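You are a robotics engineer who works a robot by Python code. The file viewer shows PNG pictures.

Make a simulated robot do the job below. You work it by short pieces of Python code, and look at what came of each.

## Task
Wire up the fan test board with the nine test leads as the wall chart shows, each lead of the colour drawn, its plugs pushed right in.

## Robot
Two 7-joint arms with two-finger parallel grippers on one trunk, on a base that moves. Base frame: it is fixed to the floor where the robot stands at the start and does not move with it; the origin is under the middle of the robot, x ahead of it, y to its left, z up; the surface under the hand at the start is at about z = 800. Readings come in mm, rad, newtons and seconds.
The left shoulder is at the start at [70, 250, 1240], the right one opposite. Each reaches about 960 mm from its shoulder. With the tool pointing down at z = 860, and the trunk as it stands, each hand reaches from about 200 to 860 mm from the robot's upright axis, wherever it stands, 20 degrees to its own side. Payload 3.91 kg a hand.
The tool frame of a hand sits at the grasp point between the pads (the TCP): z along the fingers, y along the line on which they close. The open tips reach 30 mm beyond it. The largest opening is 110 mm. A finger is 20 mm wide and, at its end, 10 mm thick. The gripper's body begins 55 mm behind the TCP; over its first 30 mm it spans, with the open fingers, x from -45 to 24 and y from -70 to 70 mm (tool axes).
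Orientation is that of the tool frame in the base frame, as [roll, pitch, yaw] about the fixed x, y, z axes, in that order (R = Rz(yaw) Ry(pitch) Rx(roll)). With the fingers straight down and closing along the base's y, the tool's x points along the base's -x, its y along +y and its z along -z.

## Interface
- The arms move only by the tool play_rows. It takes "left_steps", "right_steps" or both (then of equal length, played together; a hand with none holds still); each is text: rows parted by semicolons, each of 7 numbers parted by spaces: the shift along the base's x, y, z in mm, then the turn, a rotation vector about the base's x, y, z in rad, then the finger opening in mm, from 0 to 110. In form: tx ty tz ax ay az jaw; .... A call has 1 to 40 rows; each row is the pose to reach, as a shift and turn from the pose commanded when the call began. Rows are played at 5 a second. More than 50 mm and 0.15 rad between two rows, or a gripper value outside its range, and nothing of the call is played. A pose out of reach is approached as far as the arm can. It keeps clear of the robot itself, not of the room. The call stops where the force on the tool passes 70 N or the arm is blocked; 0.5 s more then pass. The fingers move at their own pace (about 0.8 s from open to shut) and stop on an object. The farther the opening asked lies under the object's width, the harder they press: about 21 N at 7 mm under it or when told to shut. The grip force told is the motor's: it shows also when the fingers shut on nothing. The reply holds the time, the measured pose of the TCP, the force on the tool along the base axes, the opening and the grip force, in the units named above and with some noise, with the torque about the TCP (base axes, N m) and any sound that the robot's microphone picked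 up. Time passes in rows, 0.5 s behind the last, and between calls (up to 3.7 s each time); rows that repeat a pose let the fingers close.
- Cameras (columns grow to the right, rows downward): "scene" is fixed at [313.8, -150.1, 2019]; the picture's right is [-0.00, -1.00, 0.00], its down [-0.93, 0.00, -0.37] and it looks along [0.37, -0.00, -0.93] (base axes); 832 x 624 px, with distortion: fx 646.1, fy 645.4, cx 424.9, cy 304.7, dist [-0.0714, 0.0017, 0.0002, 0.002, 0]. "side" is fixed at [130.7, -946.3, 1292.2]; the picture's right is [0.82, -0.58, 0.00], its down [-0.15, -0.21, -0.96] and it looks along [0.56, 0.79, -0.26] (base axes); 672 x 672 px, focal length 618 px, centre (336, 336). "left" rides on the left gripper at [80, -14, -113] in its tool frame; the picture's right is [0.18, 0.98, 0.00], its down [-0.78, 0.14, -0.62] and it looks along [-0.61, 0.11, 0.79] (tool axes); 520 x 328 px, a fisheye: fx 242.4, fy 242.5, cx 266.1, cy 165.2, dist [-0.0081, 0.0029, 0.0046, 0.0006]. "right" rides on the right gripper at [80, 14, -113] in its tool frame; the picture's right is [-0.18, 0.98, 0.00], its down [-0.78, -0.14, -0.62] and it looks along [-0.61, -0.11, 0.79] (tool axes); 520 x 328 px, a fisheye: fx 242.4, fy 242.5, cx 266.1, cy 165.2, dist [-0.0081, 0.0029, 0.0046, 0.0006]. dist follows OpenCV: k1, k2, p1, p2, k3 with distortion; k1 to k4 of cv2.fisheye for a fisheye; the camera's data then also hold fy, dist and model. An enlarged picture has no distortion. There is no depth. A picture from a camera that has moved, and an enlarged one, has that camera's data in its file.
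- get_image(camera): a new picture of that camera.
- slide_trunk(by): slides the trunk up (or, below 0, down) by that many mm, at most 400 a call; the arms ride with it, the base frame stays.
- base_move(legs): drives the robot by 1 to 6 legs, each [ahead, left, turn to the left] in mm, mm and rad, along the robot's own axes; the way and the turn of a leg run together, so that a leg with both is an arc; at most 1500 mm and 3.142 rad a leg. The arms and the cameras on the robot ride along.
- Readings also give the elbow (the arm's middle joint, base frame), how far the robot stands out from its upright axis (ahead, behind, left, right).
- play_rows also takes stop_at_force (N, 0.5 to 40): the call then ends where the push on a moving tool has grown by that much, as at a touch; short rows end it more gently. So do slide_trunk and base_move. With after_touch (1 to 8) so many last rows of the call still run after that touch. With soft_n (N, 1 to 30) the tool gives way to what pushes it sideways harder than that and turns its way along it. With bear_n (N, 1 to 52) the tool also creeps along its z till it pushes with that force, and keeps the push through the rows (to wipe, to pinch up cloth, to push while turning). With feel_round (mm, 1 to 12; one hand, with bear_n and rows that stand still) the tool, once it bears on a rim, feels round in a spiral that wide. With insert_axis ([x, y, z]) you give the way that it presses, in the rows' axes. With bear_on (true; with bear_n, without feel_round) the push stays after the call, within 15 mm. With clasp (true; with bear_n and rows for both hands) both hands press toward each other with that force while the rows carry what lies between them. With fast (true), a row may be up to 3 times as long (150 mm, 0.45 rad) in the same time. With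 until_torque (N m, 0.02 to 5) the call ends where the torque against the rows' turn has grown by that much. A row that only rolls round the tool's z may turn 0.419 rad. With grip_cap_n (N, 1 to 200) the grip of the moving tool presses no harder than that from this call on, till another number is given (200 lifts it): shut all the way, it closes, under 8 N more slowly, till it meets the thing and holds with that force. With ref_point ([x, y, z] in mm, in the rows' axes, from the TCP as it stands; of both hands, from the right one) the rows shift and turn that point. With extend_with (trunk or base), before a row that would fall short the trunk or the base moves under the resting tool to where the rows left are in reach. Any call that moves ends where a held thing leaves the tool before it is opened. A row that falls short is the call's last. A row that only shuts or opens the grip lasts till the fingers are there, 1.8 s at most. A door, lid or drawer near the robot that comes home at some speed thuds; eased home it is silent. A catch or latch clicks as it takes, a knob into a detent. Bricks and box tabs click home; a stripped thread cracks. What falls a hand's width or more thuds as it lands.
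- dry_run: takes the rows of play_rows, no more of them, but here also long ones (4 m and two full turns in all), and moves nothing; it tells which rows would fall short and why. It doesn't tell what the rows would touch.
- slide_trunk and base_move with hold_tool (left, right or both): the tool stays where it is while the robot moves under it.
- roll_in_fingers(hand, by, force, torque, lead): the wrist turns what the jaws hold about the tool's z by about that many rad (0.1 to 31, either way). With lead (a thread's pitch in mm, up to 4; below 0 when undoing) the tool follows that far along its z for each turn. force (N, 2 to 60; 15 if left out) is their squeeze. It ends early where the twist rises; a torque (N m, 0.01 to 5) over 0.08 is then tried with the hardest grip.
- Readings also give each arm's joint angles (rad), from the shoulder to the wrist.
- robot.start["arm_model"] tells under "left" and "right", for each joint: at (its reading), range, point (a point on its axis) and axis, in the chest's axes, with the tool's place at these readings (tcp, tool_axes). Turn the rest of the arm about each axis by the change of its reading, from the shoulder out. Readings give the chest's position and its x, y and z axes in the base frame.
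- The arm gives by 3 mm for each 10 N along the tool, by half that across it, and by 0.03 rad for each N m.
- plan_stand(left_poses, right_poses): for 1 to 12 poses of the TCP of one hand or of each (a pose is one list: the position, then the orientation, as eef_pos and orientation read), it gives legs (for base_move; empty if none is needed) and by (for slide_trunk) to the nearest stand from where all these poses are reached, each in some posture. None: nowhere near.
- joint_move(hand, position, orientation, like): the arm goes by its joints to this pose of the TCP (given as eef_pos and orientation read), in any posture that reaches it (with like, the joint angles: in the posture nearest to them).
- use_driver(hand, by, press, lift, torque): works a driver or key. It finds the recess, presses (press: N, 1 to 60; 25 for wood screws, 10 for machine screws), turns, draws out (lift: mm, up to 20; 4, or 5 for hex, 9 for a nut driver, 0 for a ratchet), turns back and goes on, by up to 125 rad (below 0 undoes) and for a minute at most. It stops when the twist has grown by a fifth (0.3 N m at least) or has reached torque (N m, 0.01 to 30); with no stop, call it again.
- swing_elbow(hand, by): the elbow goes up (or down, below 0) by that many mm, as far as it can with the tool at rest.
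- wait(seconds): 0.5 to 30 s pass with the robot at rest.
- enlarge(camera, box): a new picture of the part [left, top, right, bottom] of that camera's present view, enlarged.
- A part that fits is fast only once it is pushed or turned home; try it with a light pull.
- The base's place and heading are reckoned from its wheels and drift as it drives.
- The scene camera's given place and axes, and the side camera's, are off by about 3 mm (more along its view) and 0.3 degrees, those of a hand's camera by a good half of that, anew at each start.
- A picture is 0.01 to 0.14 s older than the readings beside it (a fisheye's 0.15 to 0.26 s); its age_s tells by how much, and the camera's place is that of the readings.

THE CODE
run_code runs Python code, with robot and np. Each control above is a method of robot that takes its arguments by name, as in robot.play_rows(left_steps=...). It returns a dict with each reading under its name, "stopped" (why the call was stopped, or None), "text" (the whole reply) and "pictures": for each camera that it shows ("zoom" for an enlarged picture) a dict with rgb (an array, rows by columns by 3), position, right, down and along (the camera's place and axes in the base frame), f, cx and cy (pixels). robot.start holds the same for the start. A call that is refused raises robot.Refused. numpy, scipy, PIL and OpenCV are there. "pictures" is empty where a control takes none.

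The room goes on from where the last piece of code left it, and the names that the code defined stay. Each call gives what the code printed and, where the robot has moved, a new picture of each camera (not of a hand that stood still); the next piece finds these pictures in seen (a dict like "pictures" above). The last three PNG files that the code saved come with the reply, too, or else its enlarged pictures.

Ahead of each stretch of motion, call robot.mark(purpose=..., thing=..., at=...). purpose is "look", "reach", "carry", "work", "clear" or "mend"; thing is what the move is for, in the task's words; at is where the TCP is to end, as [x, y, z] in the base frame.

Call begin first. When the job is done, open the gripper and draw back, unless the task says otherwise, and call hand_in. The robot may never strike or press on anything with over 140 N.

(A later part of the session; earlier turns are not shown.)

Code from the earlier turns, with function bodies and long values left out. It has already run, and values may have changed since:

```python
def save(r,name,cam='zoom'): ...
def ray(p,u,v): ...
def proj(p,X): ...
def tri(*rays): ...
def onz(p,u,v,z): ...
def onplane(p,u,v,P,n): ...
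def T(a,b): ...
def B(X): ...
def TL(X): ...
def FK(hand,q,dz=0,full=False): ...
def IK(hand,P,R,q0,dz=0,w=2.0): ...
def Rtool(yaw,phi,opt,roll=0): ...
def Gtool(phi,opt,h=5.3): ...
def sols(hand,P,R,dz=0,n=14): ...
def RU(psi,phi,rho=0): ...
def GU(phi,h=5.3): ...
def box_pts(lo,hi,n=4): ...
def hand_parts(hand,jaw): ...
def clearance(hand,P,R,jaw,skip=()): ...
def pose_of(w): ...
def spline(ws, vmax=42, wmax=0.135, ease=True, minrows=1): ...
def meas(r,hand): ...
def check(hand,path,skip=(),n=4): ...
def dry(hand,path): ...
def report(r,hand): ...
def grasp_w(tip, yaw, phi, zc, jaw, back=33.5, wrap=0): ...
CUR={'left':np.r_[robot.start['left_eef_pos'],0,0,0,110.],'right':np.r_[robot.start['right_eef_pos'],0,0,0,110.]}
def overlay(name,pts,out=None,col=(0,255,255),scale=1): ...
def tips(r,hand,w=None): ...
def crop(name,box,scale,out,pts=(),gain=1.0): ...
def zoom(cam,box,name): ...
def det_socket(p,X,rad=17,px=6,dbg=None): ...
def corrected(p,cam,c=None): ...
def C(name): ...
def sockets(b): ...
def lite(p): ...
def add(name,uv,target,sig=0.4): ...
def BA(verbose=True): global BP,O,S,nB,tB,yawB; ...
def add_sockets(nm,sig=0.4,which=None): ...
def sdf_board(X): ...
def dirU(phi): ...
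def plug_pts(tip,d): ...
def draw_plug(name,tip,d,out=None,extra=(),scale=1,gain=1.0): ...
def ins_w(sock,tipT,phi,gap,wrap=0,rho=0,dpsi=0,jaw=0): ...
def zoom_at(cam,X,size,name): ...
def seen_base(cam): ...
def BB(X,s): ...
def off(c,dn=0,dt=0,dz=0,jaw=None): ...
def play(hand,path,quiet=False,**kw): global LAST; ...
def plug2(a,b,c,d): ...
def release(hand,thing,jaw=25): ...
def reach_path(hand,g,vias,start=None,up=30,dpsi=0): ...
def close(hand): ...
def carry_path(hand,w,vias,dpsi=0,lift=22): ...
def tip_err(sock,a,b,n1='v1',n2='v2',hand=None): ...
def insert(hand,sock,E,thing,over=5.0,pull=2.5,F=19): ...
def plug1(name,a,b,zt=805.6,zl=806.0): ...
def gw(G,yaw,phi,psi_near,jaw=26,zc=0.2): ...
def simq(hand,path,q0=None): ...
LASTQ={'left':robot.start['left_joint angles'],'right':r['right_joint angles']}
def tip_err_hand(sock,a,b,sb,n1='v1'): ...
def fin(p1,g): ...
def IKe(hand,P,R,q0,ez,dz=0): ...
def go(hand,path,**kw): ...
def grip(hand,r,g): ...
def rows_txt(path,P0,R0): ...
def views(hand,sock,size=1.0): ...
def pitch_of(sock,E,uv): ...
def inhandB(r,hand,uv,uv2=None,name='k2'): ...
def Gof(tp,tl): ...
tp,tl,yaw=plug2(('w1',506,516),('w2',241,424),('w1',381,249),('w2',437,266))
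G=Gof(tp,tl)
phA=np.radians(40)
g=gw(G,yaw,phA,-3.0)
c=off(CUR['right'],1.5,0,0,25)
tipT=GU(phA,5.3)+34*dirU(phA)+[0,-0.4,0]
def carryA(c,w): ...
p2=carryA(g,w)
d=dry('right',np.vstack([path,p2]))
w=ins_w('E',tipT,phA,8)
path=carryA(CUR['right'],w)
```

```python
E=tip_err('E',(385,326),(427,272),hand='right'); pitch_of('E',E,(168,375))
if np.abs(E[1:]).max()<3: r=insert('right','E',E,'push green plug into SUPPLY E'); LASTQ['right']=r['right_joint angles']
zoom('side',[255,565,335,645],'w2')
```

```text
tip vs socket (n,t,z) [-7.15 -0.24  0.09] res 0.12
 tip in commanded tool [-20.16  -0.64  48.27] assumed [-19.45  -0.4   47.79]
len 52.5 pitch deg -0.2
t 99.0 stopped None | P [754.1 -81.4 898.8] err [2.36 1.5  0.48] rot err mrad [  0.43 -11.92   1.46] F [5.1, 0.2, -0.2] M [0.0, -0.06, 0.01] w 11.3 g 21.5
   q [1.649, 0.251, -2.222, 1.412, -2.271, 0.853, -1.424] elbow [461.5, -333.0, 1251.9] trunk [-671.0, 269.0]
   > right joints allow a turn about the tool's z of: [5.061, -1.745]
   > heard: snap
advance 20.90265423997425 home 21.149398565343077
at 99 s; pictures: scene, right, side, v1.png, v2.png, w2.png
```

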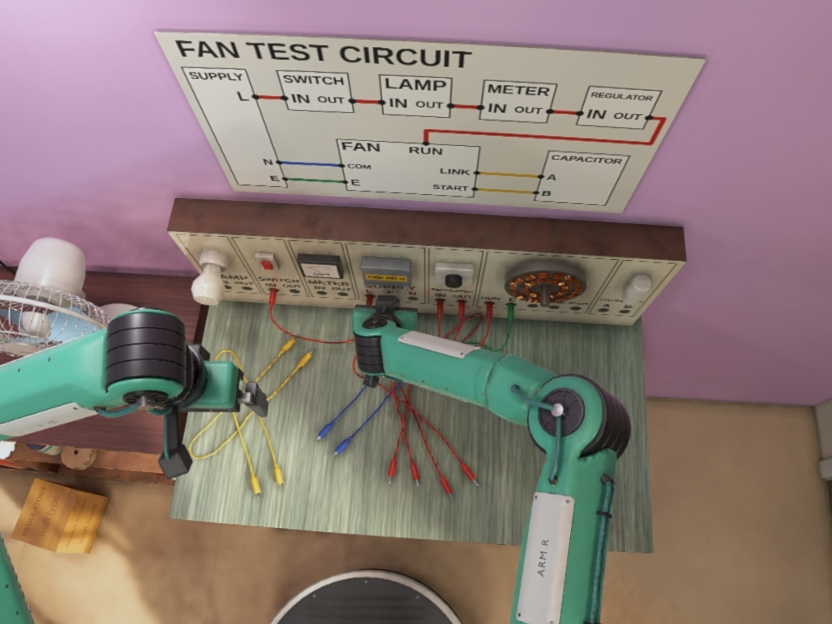

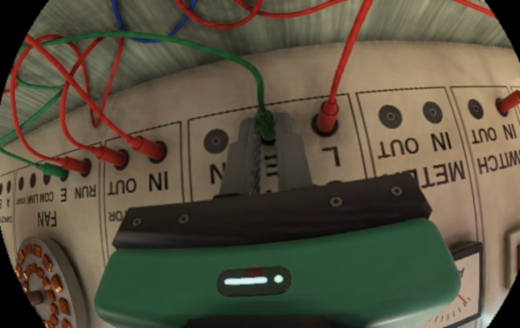

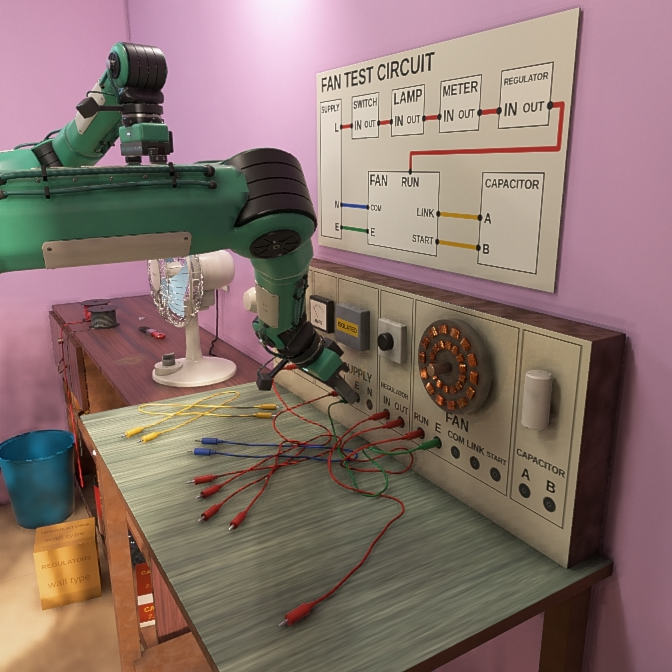

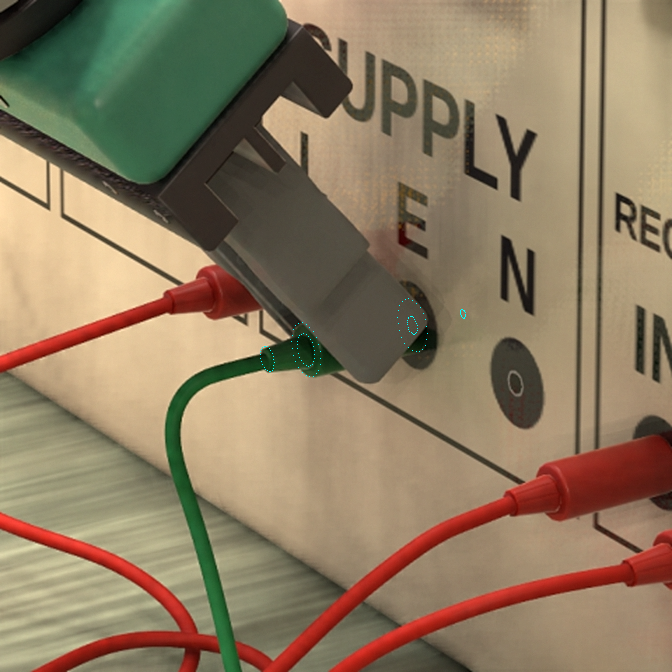

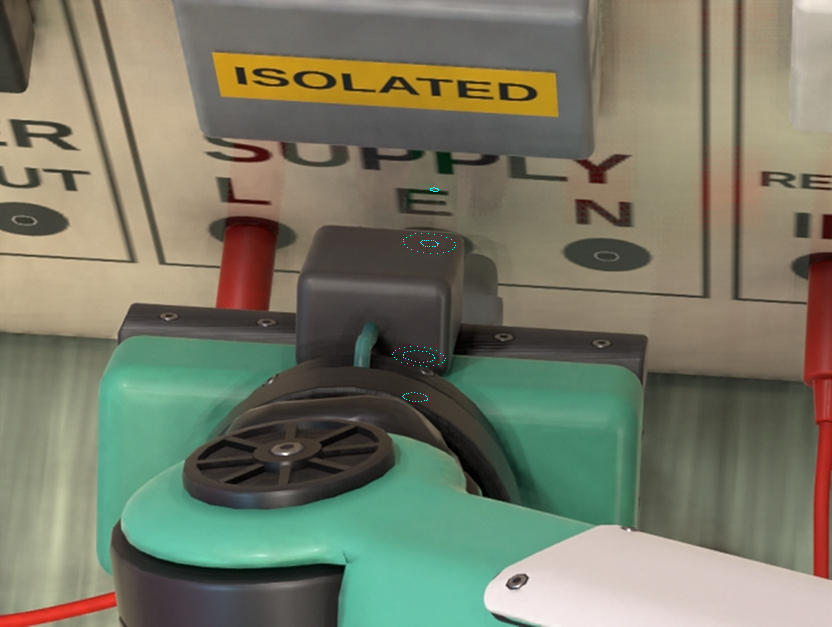

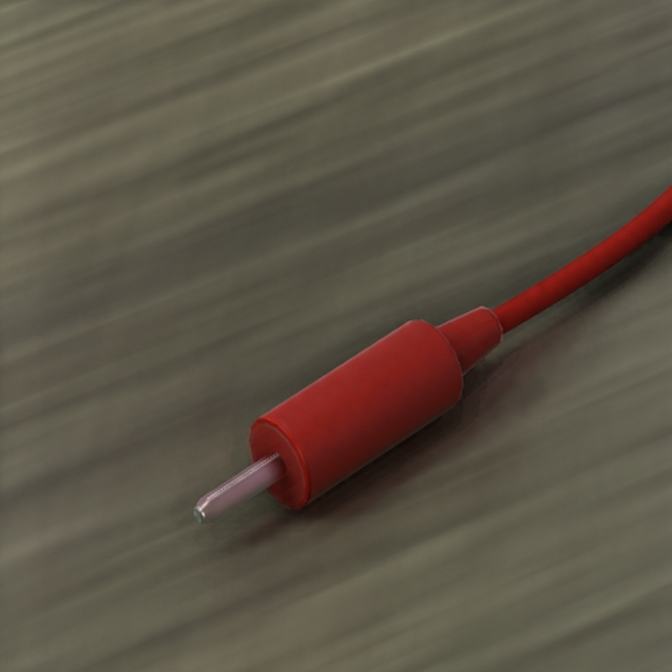

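```python
G,yaw=plug1('w2',(197,516),(494,324),805.4,805.8)
phB=-np.radians(47)
g=gw(G,yaw,phB,0); print(g)
c=off(CUR['right'],1.5,0,0,25)
path=fin(spline([c,off(c,-30,0,24),np.r_[590,-270,930,(c[3]+g[3])/2,0.0,0,26],g+[14,18,52,0,0.1,0,0],g+[0,0,17,0,0,0,0]]),g); print(len(path)); check('right',path[1:],n=4)
tipT=GU(phB,5.3)+35*dirU(phB)
w=ins_w('MET_OUT',tipT,phB,7,wrap=-1); print(clearance('right',*pose_of(off(w,21)),11)[:4])
def carryB(c,w,z=925):
    a=c+(w-c)*0.36; a[2]=z; a[3]=c[3]+(w[3]-c[3])*0.39; a[4]=-0.34; a[0]-=8
    b=c+(w-c)*0.70; b[2]=z; b[3]=c[3]+(w[3]-c[3])*0.76; b[4]=-0.32; b[0]-=12
    s=np.sign(w[3]-c[3])
    return spline([c,c+[3,0,24,0.04*s,0,0,0],a,b,off(w,-26,-3*np.sign(w[1]-c[1]),7)+[0,0,0,-0.08*s,0.08,0,0],w])
p2=carryB(g,w); check('right',p2)
print(simq('right',np.vstack([path,p2]))[::4])
d=dry('right',np.vstack([path,p2]))
if 'every row' in d['text']:
    release('right','green lead plug in SUPPLY E')
    robot.mark(purpose='reach',thing='third red lead, second plug',at=g[:3].tolist())
    r=go('right',path); r=grip('right',r,g)
```

```text
tip [ 405.45 -446.08  805.4 ] tail [ 456.93 -438.36  805.8 ] len 52.1 yaw -171.5 G [ 438.61 -441.11  805.66]
[ 453.56 -438.87  827.97    0.15   -0.82    0.     26.  ]
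19
clear: [(0.2, 'fing', 'table', 17), (20.2, 'fing', 'plug E', 0), (23.3, 'fing', 'plug L', 0), (38.4, 'fing', 'face', 0)]
[(7.4, 'fing', 'face'), (25.8, 'cam', 'meter'), (29.4, 'cam', 'supply'), (31.3, 'fing', 'plug L')]
clear: [(14.3, 'fing', 'table', 0), (28.4, 'fing', 'face', 29), (36.8, 'fing', 'plug L', 28), (42.4, 'cam', 'supply', 23)]
[[ 1.65  0.25 -2.22  1.42 -2.25  0.86 -1.43  0.01]
 [ 1.79  0.52 -2.25  1.72 -1.89  0.87 -1.76  0.14]
 [ 1.81  0.78 -2.24  1.7  -1.36  1.14 -2.41  0.07]
 [ 1.73  0.86 -2.33  1.57 -1.17  1.49 -2.75  0.04]
 [ 1.57  0.81 -2.38  1.4  -1.13  1.56 -2.88  0.01]
 [ 1.62  0.85 -2.36  1.42 -1.08  1.59 -2.82  0.02]
 [ 1.73  0.94 -2.3   1.56 -0.96  1.36 -2.37  0.06]
 [ 1.83  0.91 -2.32  1.71 -1.02  1.04 -1.77  0.08]
 [ 1.87  0.77 -2.38  1.74 -1.06  0.78 -1.13  0.08]
 [ 1.95  0.54 -2.52  1.73 -1.09  0.52 -0.43  0.13]
 [ 1.95  0.29 -2.55  1.64 -1.31  0.45  0.45  0.22]
 [ 1.85  0.09 -2.46  1.55 -2.01  0.58  1.63  0.27]
 [ 1.71 -0.05 -2.43  1.33 -2.27  0.84  2.03  0.02]]
dry: every row is in reach
t 103.9 stopped None | P [ 453.1 -440.2  828.4] err [-0.46 -1.33  0.43] rot err mrad [ 1.71 -4.1  -2.29] F [-0.1, 0.5, 0.3] M [-0.02, 0.01, 0.0] w 25.2 g 0.1
   q [1.463, 0.887, -2.176, 1.424, -1.25, 1.648, -2.836] elbow [332.5, -549.8, 1195.3] trunk [-671.0, 269.0]
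   > right joints allow a turn about the tool's z of: [5.934, -0.175]
t 104.6 stopped None | P [ 453.2 -441.   828. ] err [-0.36 -2.13  0.03] rot err mrad [ 1.71 -4.1  -2.29] F [0.5, -1.3, 2.5] M [-0.02, 0.0, 0.0] w 10.8 g 21.2
   q [1.463, 0.887, -2.176, 1.422, -1.25, 1.649, -2.838] elbow [332.5, -549.8, 1195.3] trunk [-671.0, 269.0]
   > right joints allow a turn about the tool's z of: [5.934, -0.175]
at 105 s; pictures: scene, right, side, k2.png
```

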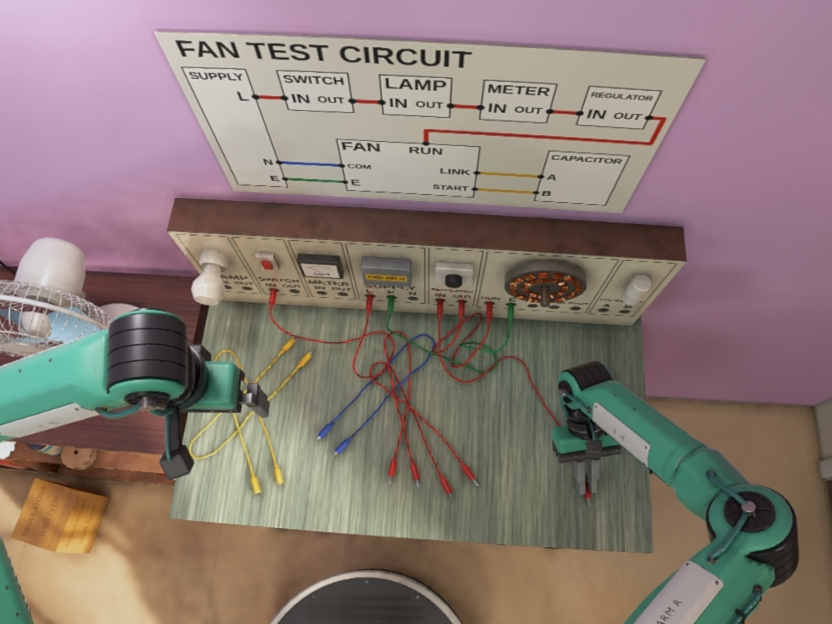

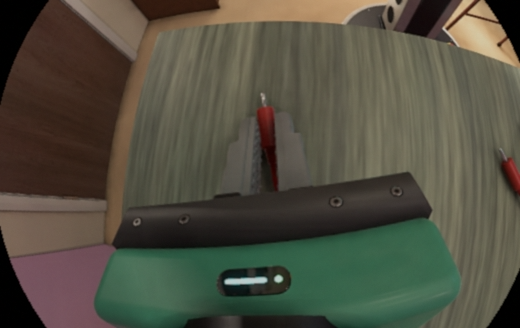

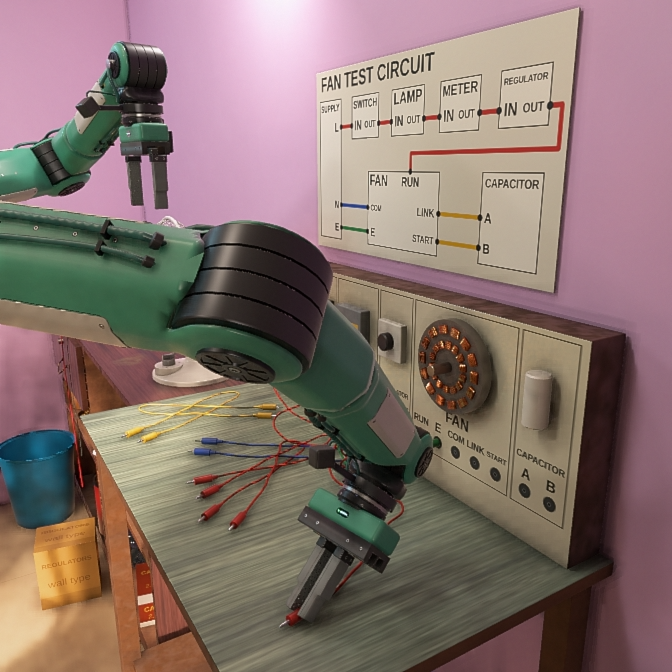

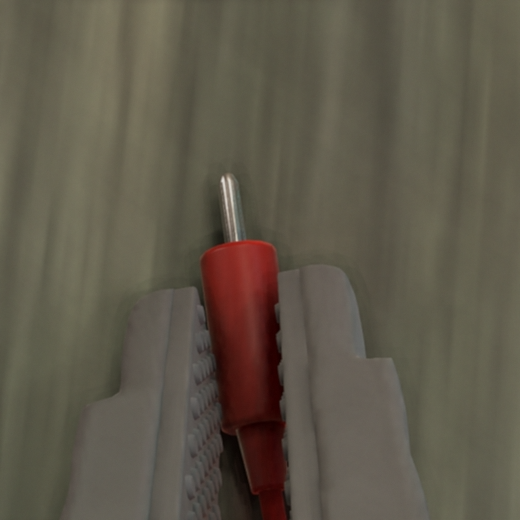

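```python
tipT=inhandB(r,'right',(227,173),(271,490))
w=ins_w('MET_OUT',tipT,phB,7,wrap=-1); path=carryB(CUR['right'],w,935); check('right',path)
robot.mark(purpose='carry',thing='red lead plug to METER OUT',at=off(w,21)[:3].tolist())
r=go('right',path); views('right','MET_OUT')
```

```text
tipT [17.62  1.63 51.43]
yaw in hand (tool y) -0.6382740123980591 len 52.89909040351719
clear: [(14.3, 'fing', 'table', 0), (27.9, 'fing', 'face', 29), (38.3, 'fing', 'plug L', 28), (44.8, 'cam', 'supply', 23)]
t 111.1 stopped None | P [736.4  12.4 895.6] err [ 0.02 -0.64 -0.9 ] rot err mrad [3.68 8.08 4.37] F [-0.4, -0.9, 1.0] M [0.02, 0.03, 0.02] w 10.9 g 20.4
   q [1.597, 0.073, -2.187, 1.358, -2.391, 0.983, 1.874] elbow [468.6, -262.8, 1234.3] trunk [-671.0, 269.0]
   > right joints allow a turn about the tool's z of: [1.571, -5.061]
at 111 s; pictures: scene, right, side, v1.png, v2.png, v3.png
```

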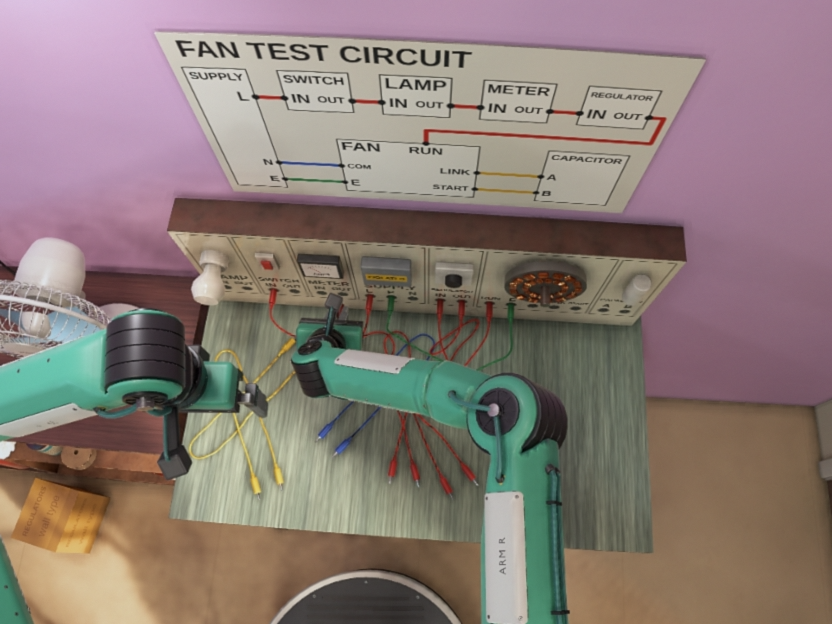

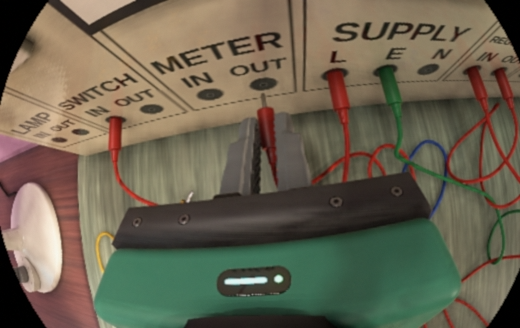

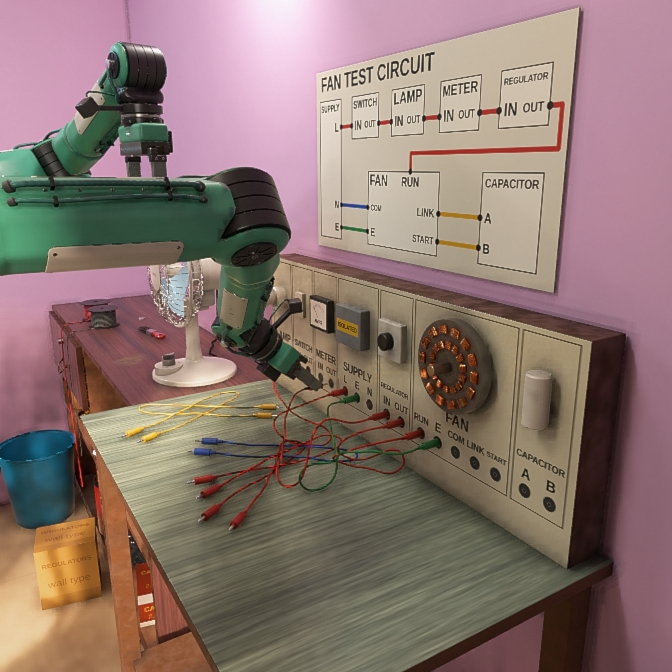

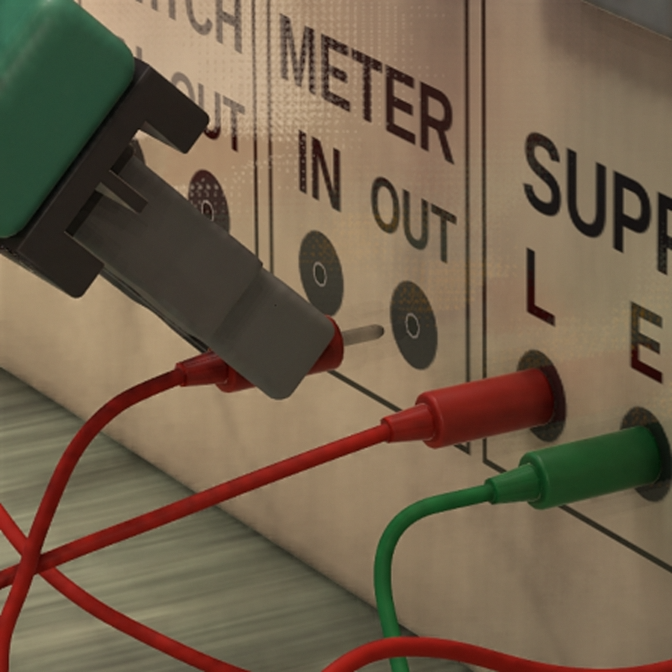

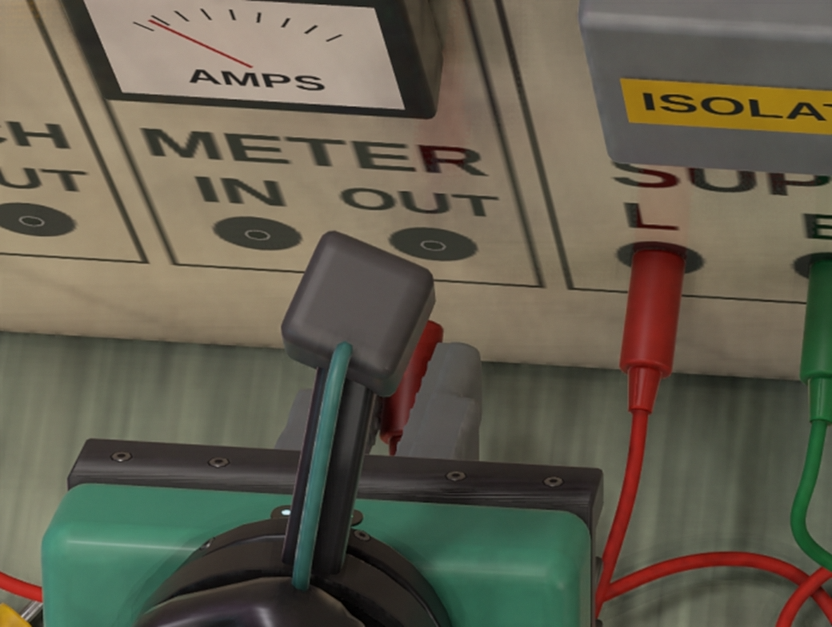

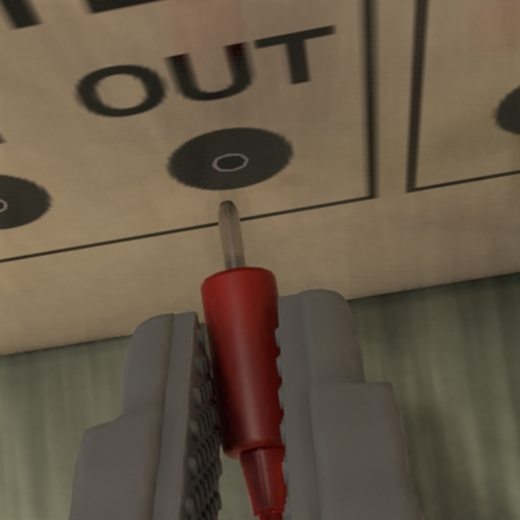

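```python
E=tip_err_hand('MET_OUT',(384,330),(227,200),(230.5,162)); pitch_of('MET_OUT',E,(180,374))
if np.abs(E[1:]).max()<3: r=insert('right','MET_OUT',E,'push red plug into METER OUT'); LASTQ['right']=r['right_joint angles']
zoom('side',[180,380,420,560],'w')
```

```text
by hand cam [-6.53  1.41 -0.25] res 0.23 du [ 6.89 -2.47]
len 51.9 pitch deg 0.3
t 114.4 stopped None | P [757.5  10.9 896.1] err [ 3.22  0.46 -0.64] rot err mrad [3.48 5.09 5.37] F [4.0, 0.9, -1.2] M [0.05, -0.03, 0.07] w 10.9 g 21.3
   q [1.581, 0.07, -2.175, 1.288, -2.372, 0.944, 1.819] elbow [470.1, -259.4, 1226.5] trunk [-671.0, 269.0]
   > right joints allow a turn about the tool's z of: [1.745, -5.061]
   > heard: snap
advance 21.2116737396873 home 20.532959798633275
at 114 s; pictures: scene, right, side, v1.png, v2.png, w.png
```

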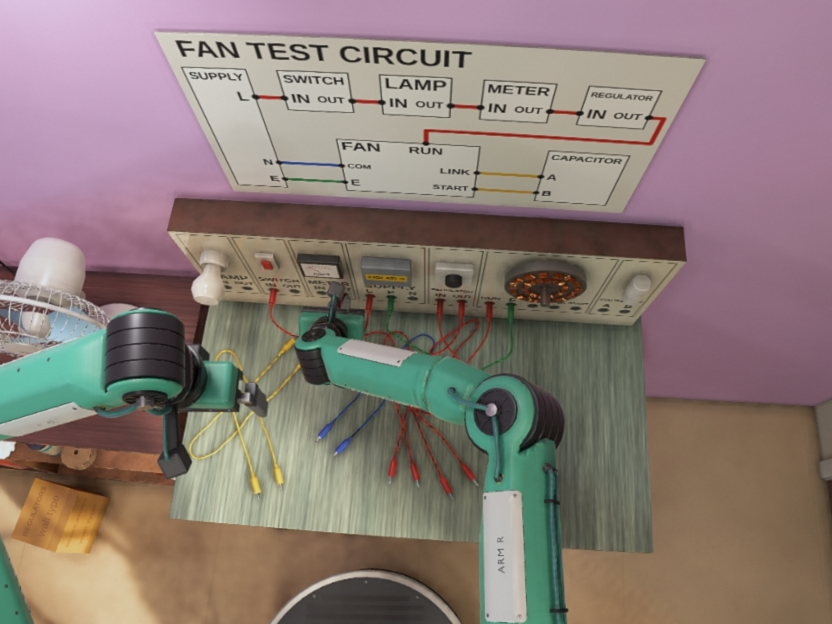

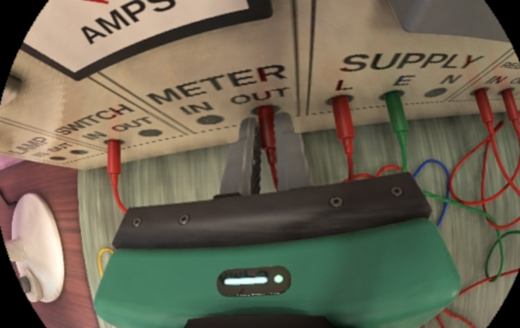

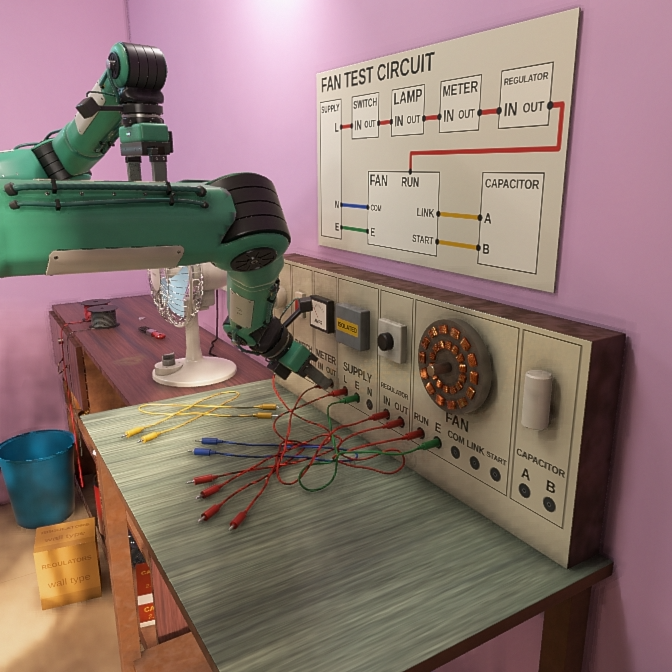

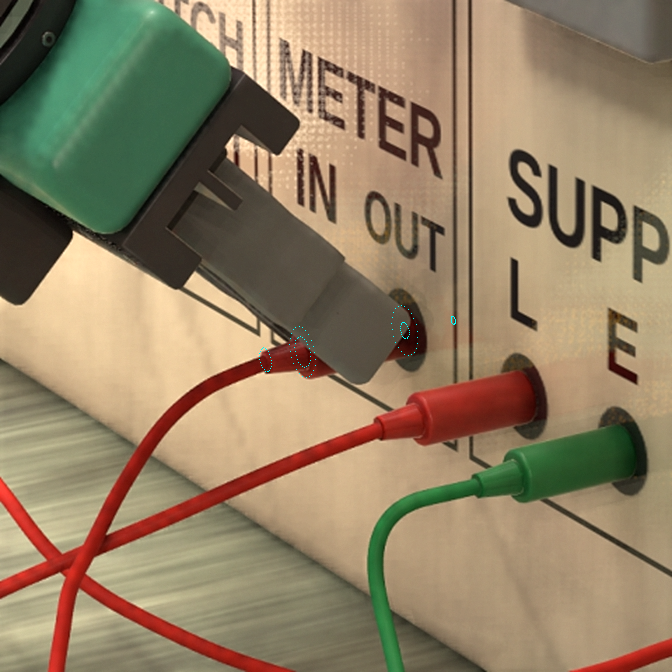

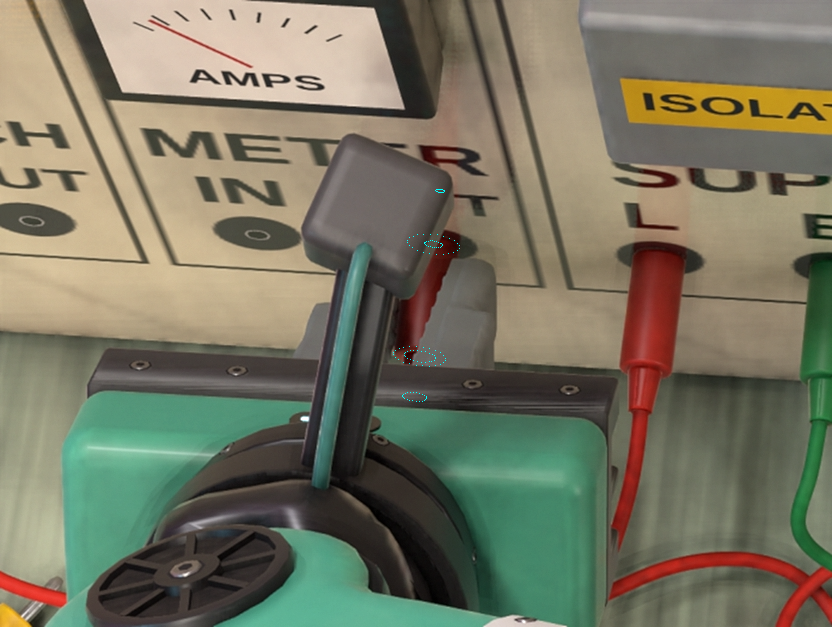

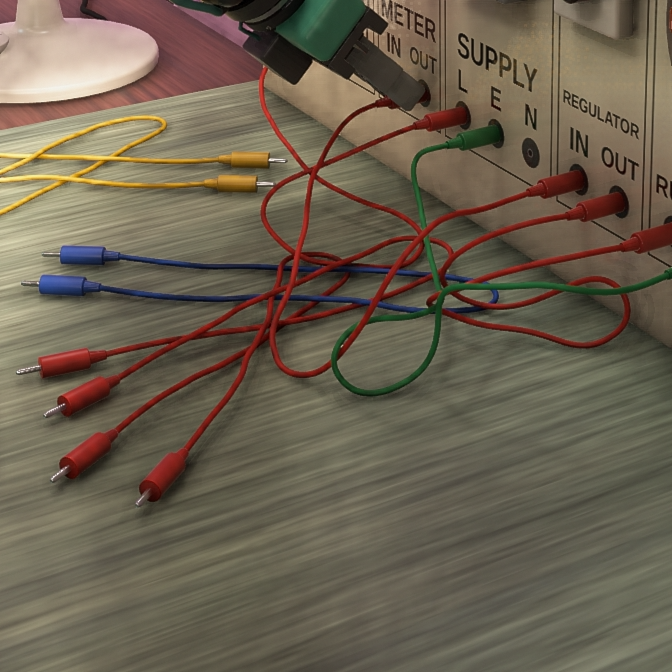

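```python
zoom('side',[245,415,345,515],'w1'); zoom('side',[300,410,400,510],'w2'); zoom('left',[110,20,250,160],'w3')
```

```text
at 114 s; pictures: w1.png, w2.png, w3.png
```

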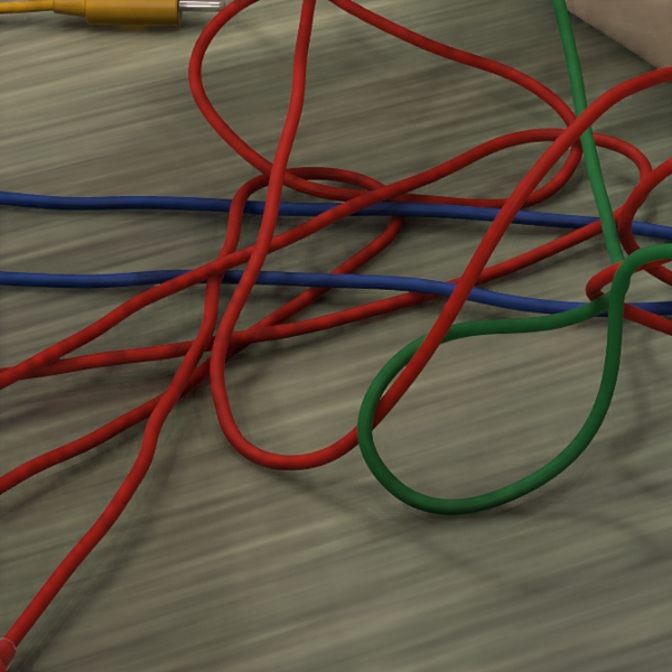

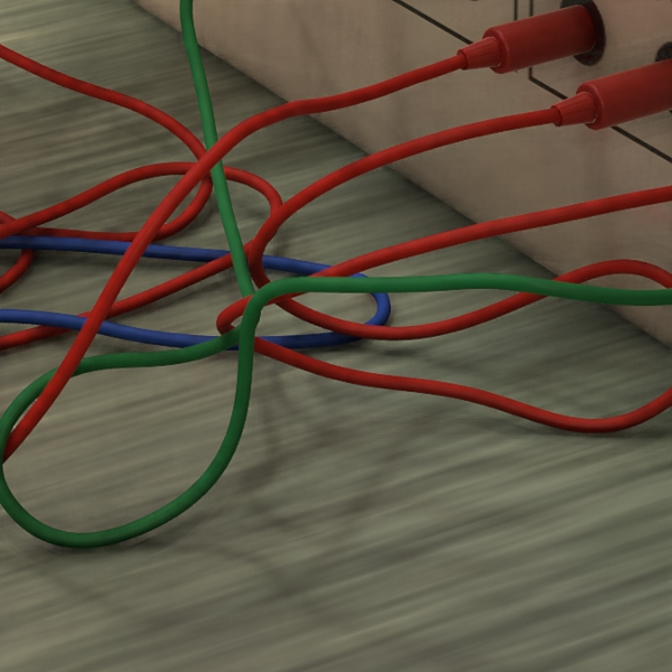

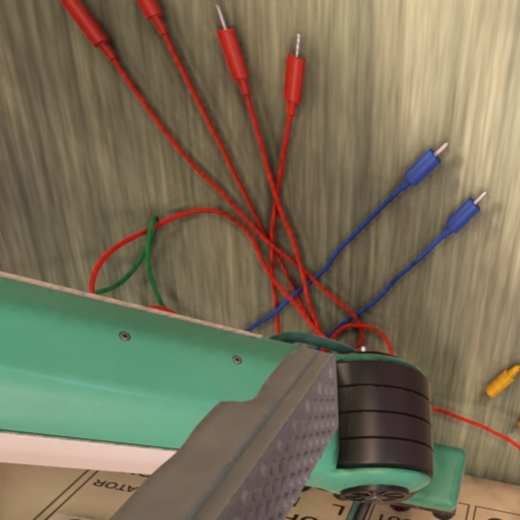

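```python
zoom('side',[225,375,305,455],'w2')
draw_plug('w2',np.array([704.44,67.62,805.6]),np.array([704.44-665.74,67.62-98.96,-0.4]))
G,yaw=np.array([679.26,88.01]),np.radians(-39)
for opt,ph_,near in (('B',-np.radians(48),-3.8),):
    g=gw(G,yaw,ph_,near); print(g)
    c=off(CUR['right'],1.5,0,0,25)
    path=fin(spline([c,off(c,-28,0,20),g+[-6,-8,60,0.12,0,0,0],g+[0,0,17,0,0,0,0]]),g); print(len(path)); check('right',path[1:],n=4)
    tipT=GU(ph_,5.3)+35*dirU(ph_)
    w=ins_w('LINK',tipT,ph_,7,wrap=-1); print(clearance('right',*pose_of(off(w,21)),11)[:4])
    d_=np.array([np.cos(yaw),np.sin(yaw)])
    p2=spline([g,g+np.r_[-6*d_,24,0,0,0,0],np.r_[645,0,925,-3.7,ph_,0,0],np.r_[640,-230,945,-3.4,ph_,0,0],off(w,-28,10,8),w]); check('right',p2)
    print(simq('right',np.vstack([path,p2]))[::3])
    d=dry('right',np.vstack([path,p2]))
```

```text
[667.13  97.83 827.71  -3.82  -0.84   0.    26.  ]
11
clear: [(0.2, 'fing', 'table', 9), (19.3, 'fing', 'plug MET_OUT', 0), (32.9, 'fing', 'plug L', 0), (38.4, 'box', 'table', 9)]
[(7.6, 'fing', 'face'), (18.9, 'cam', 'stator'), (31.7, 'fing', 'stator'), (31.9, 'cam', 'shaft')]
clear: [(14.0, 'fing', 'table', 0), (28.6, 'fing', 'face', 15), (39.9, 'cam', 'stator', 15), (40.3, 'cam', 'shaft', 15)]
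[[ 1.59  0.07 -2.18  1.31 -2.38  0.97  1.83  0.01]
 [ 1.56 -0.07 -2.13  1.34 -2.3   1.31  2.07  0.05]
 [ 1.39 -0.28 -2.11  0.98 -2.21  1.48  2.18  0.08]
 [ 1.32 -0.32 -2.14  0.88 -2.22  1.45  2.17  0.01]
 [ 1.41 -0.27 -2.1   1.02 -2.2   1.51  2.2   0.07]
 [ 1.6   0.05 -2.11  1.54 -2.26  1.5   2.24  0.06]
 [ 1.71  0.37 -2.22  1.83 -2.43  1.32  2.18  0.05]
 [ 1.81  0.69 -2.37  1.94 -2.65  1.05  2.03  0.06]
 [ 1.79  0.87 -2.47  1.76 -2.82  0.64  1.89  0.06]]
dry: every row is in reach
at 114 s; pictures: scene, side, w2.png
```

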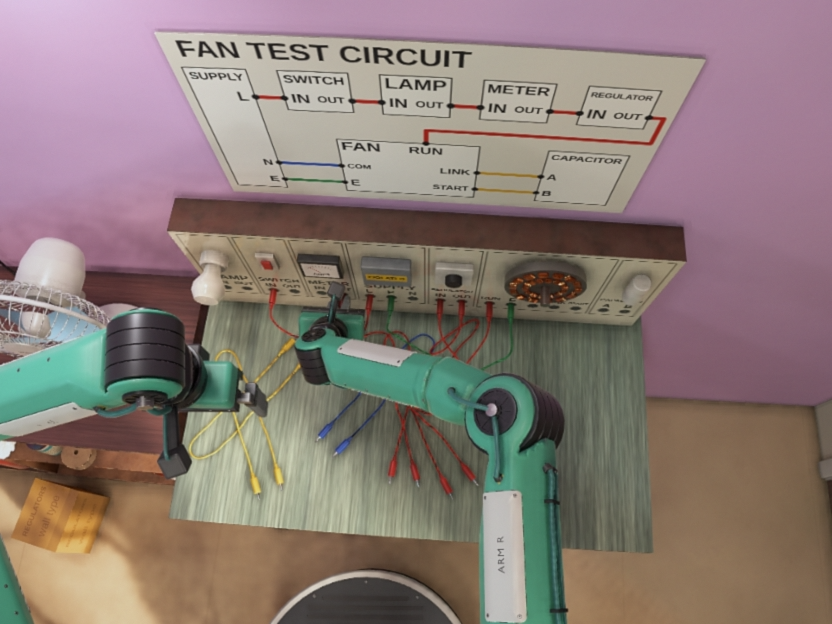

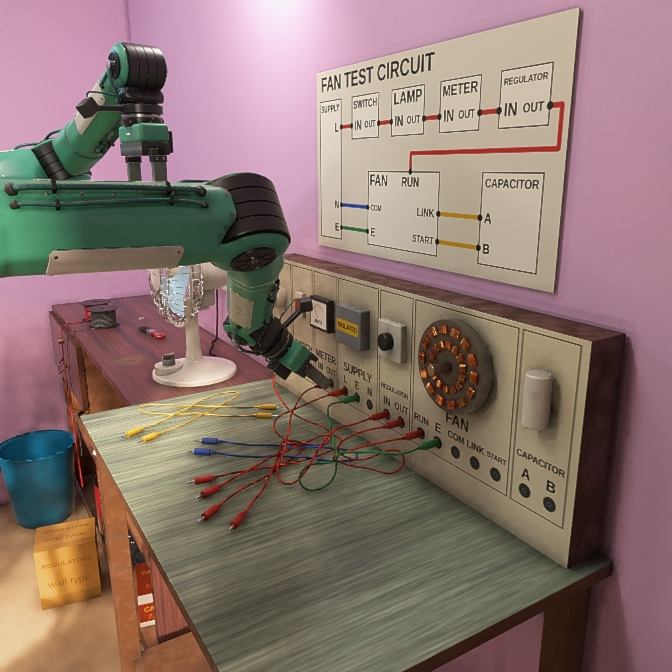

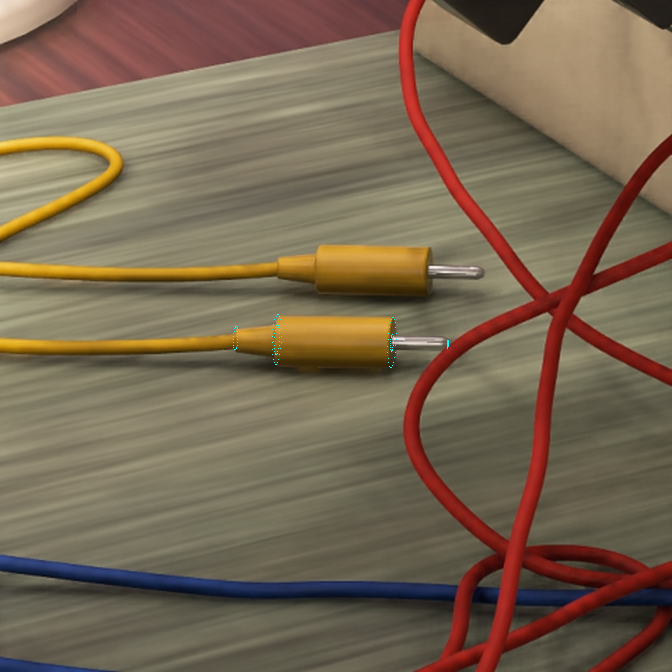

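```python
phB=-np.radians(47)
g=gw(G,yaw,phB,-3.8)
c=off(CUR['right'],1.5,0,0,25)
path=fin(spline([c,off(c,-28,0,20),g+[-6,-8,60,0.12,0,0,0],g+[0,0,17,0,0,0,0]]),g)
release('right','red lead plug in METER OUT')
robot.mark(purpose='reach',thing='first yellow lead, first plug',at=g[:3].tolist())
r=go('right',path); r=grip('right',r,g)
```

```text
t 117.6 stopped None | P [669.6  98.  826.5] err [ 2.09  0.47 -1.47] rot err mrad [2.49 4.81 0.52] F [-0.8, -1.1, 2.0] M [0.0, -0.07, 0.01] w 24.9 g 0.0
   q [1.323, -0.286, -2.077, 0.92, -2.257, 1.478, 2.164] elbow [436.0, -122.5, 1131.9] trunk [-671.0, 269.0]
   > right joints allow a turn about the tool's z of: [1.047, -5.236]
t 119.0 stopped None | P [667.3  98.4 827.2] err [-0.21  0.87 -0.77] rot err mrad [2.49 4.81 0.52] F [0.1, -0.3, 0.4] M [0.01, -0.03, -0.02] w 11.4 g 21.5
   q [1.325, -0.284, -2.077, 0.925, -2.257, 1.48, 2.166] elbow [436.2, -119.0, 1129.2] trunk [-671.0, 269.0]
   > right joints allow a turn about the tool's z of: [1.047, -5.236]
at 119 s; pictures: scene, right, side, k2.png
```

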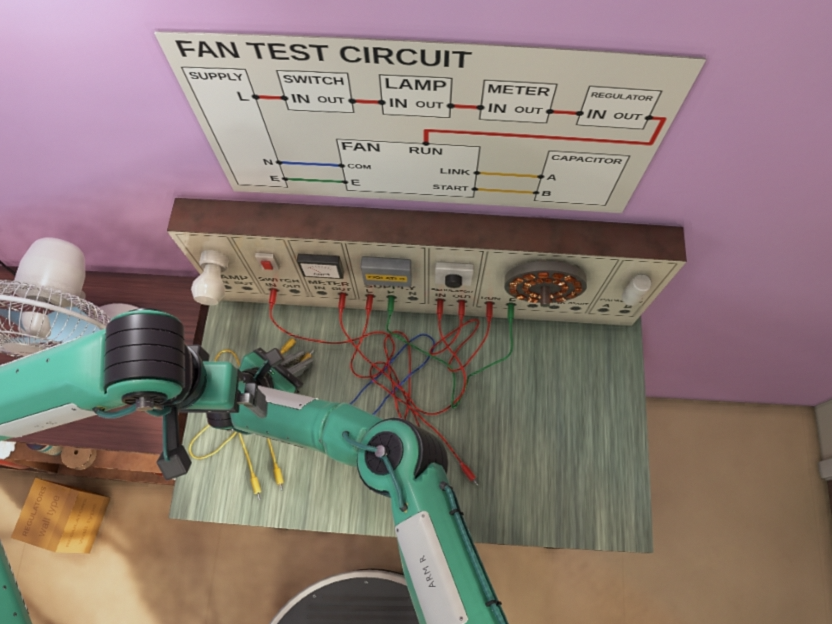

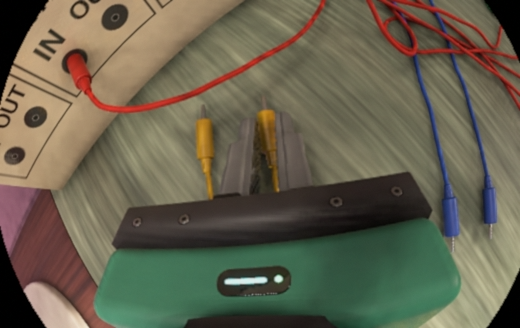

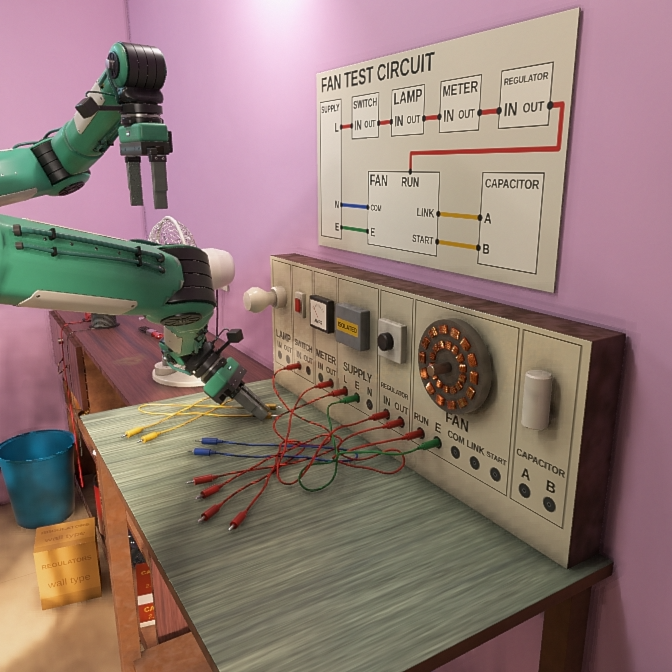

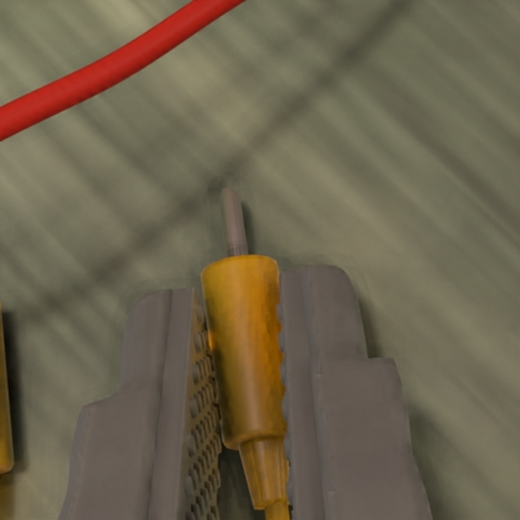

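```python
tipT=inhandB(r,'right',(229,186),(272,503))
w=ins_w('LINK',tipT,phB,7,wrap=-1); c=CUR['right']; print(clearance('right',*pose_of(off(w,21)),11)[:3])
path=spline([c,c+np.r_[-4*d_,24,0,0,0,0],np.r_[648,10,922,-3.7,phB,0,0],np.r_[640,-230,945,-3.4,phB,0,0],off(w,-28,10,8),w],vmax=34); check('right',path)
robot.mark(purpose='carry',thing='yellow lead plug to FAN LINK',at=off(w,21)[:3].tolist())
r=go('right',path); views('right','LINK')
```

```text
tipT [17.14  0.24 49.68]
yaw in hand (tool y) -0.5769669018839719 len 52.68091182396511
[(5.3, 'fing', 'face'), (13.7, 'cam', 'stator'), (29.5, 'body', 'stator')]
clear: [(11.2, 'fing', 'table', 0), (26.3, 'fing', 'face', 19), (34.7, 'cam', 'stator', 19), (37.8, 'cam', 'shaft', 19)]
t 123.9 stopped None | P [ 711.4 -391.4  895.7] err [0.17 0.32 0.05] rot err mrad [7.12 7.84 3.01] F [-0.7, 0.2, -0.1] M [-0.03, -0.01, 0.03] w 11.4 g 21.2
   q [1.545, 0.963, -2.089, 1.634, -2.63, 0.628, 1.48] elbow [310.8, -567.7, 1220.1] trunk [-671.0, 269.0]
   > right joints allow a turn about the tool's z of: [2.967, -4.887]
at 125 s; pictures: scene, right, side, v1.png, v2.png, v3.png
```

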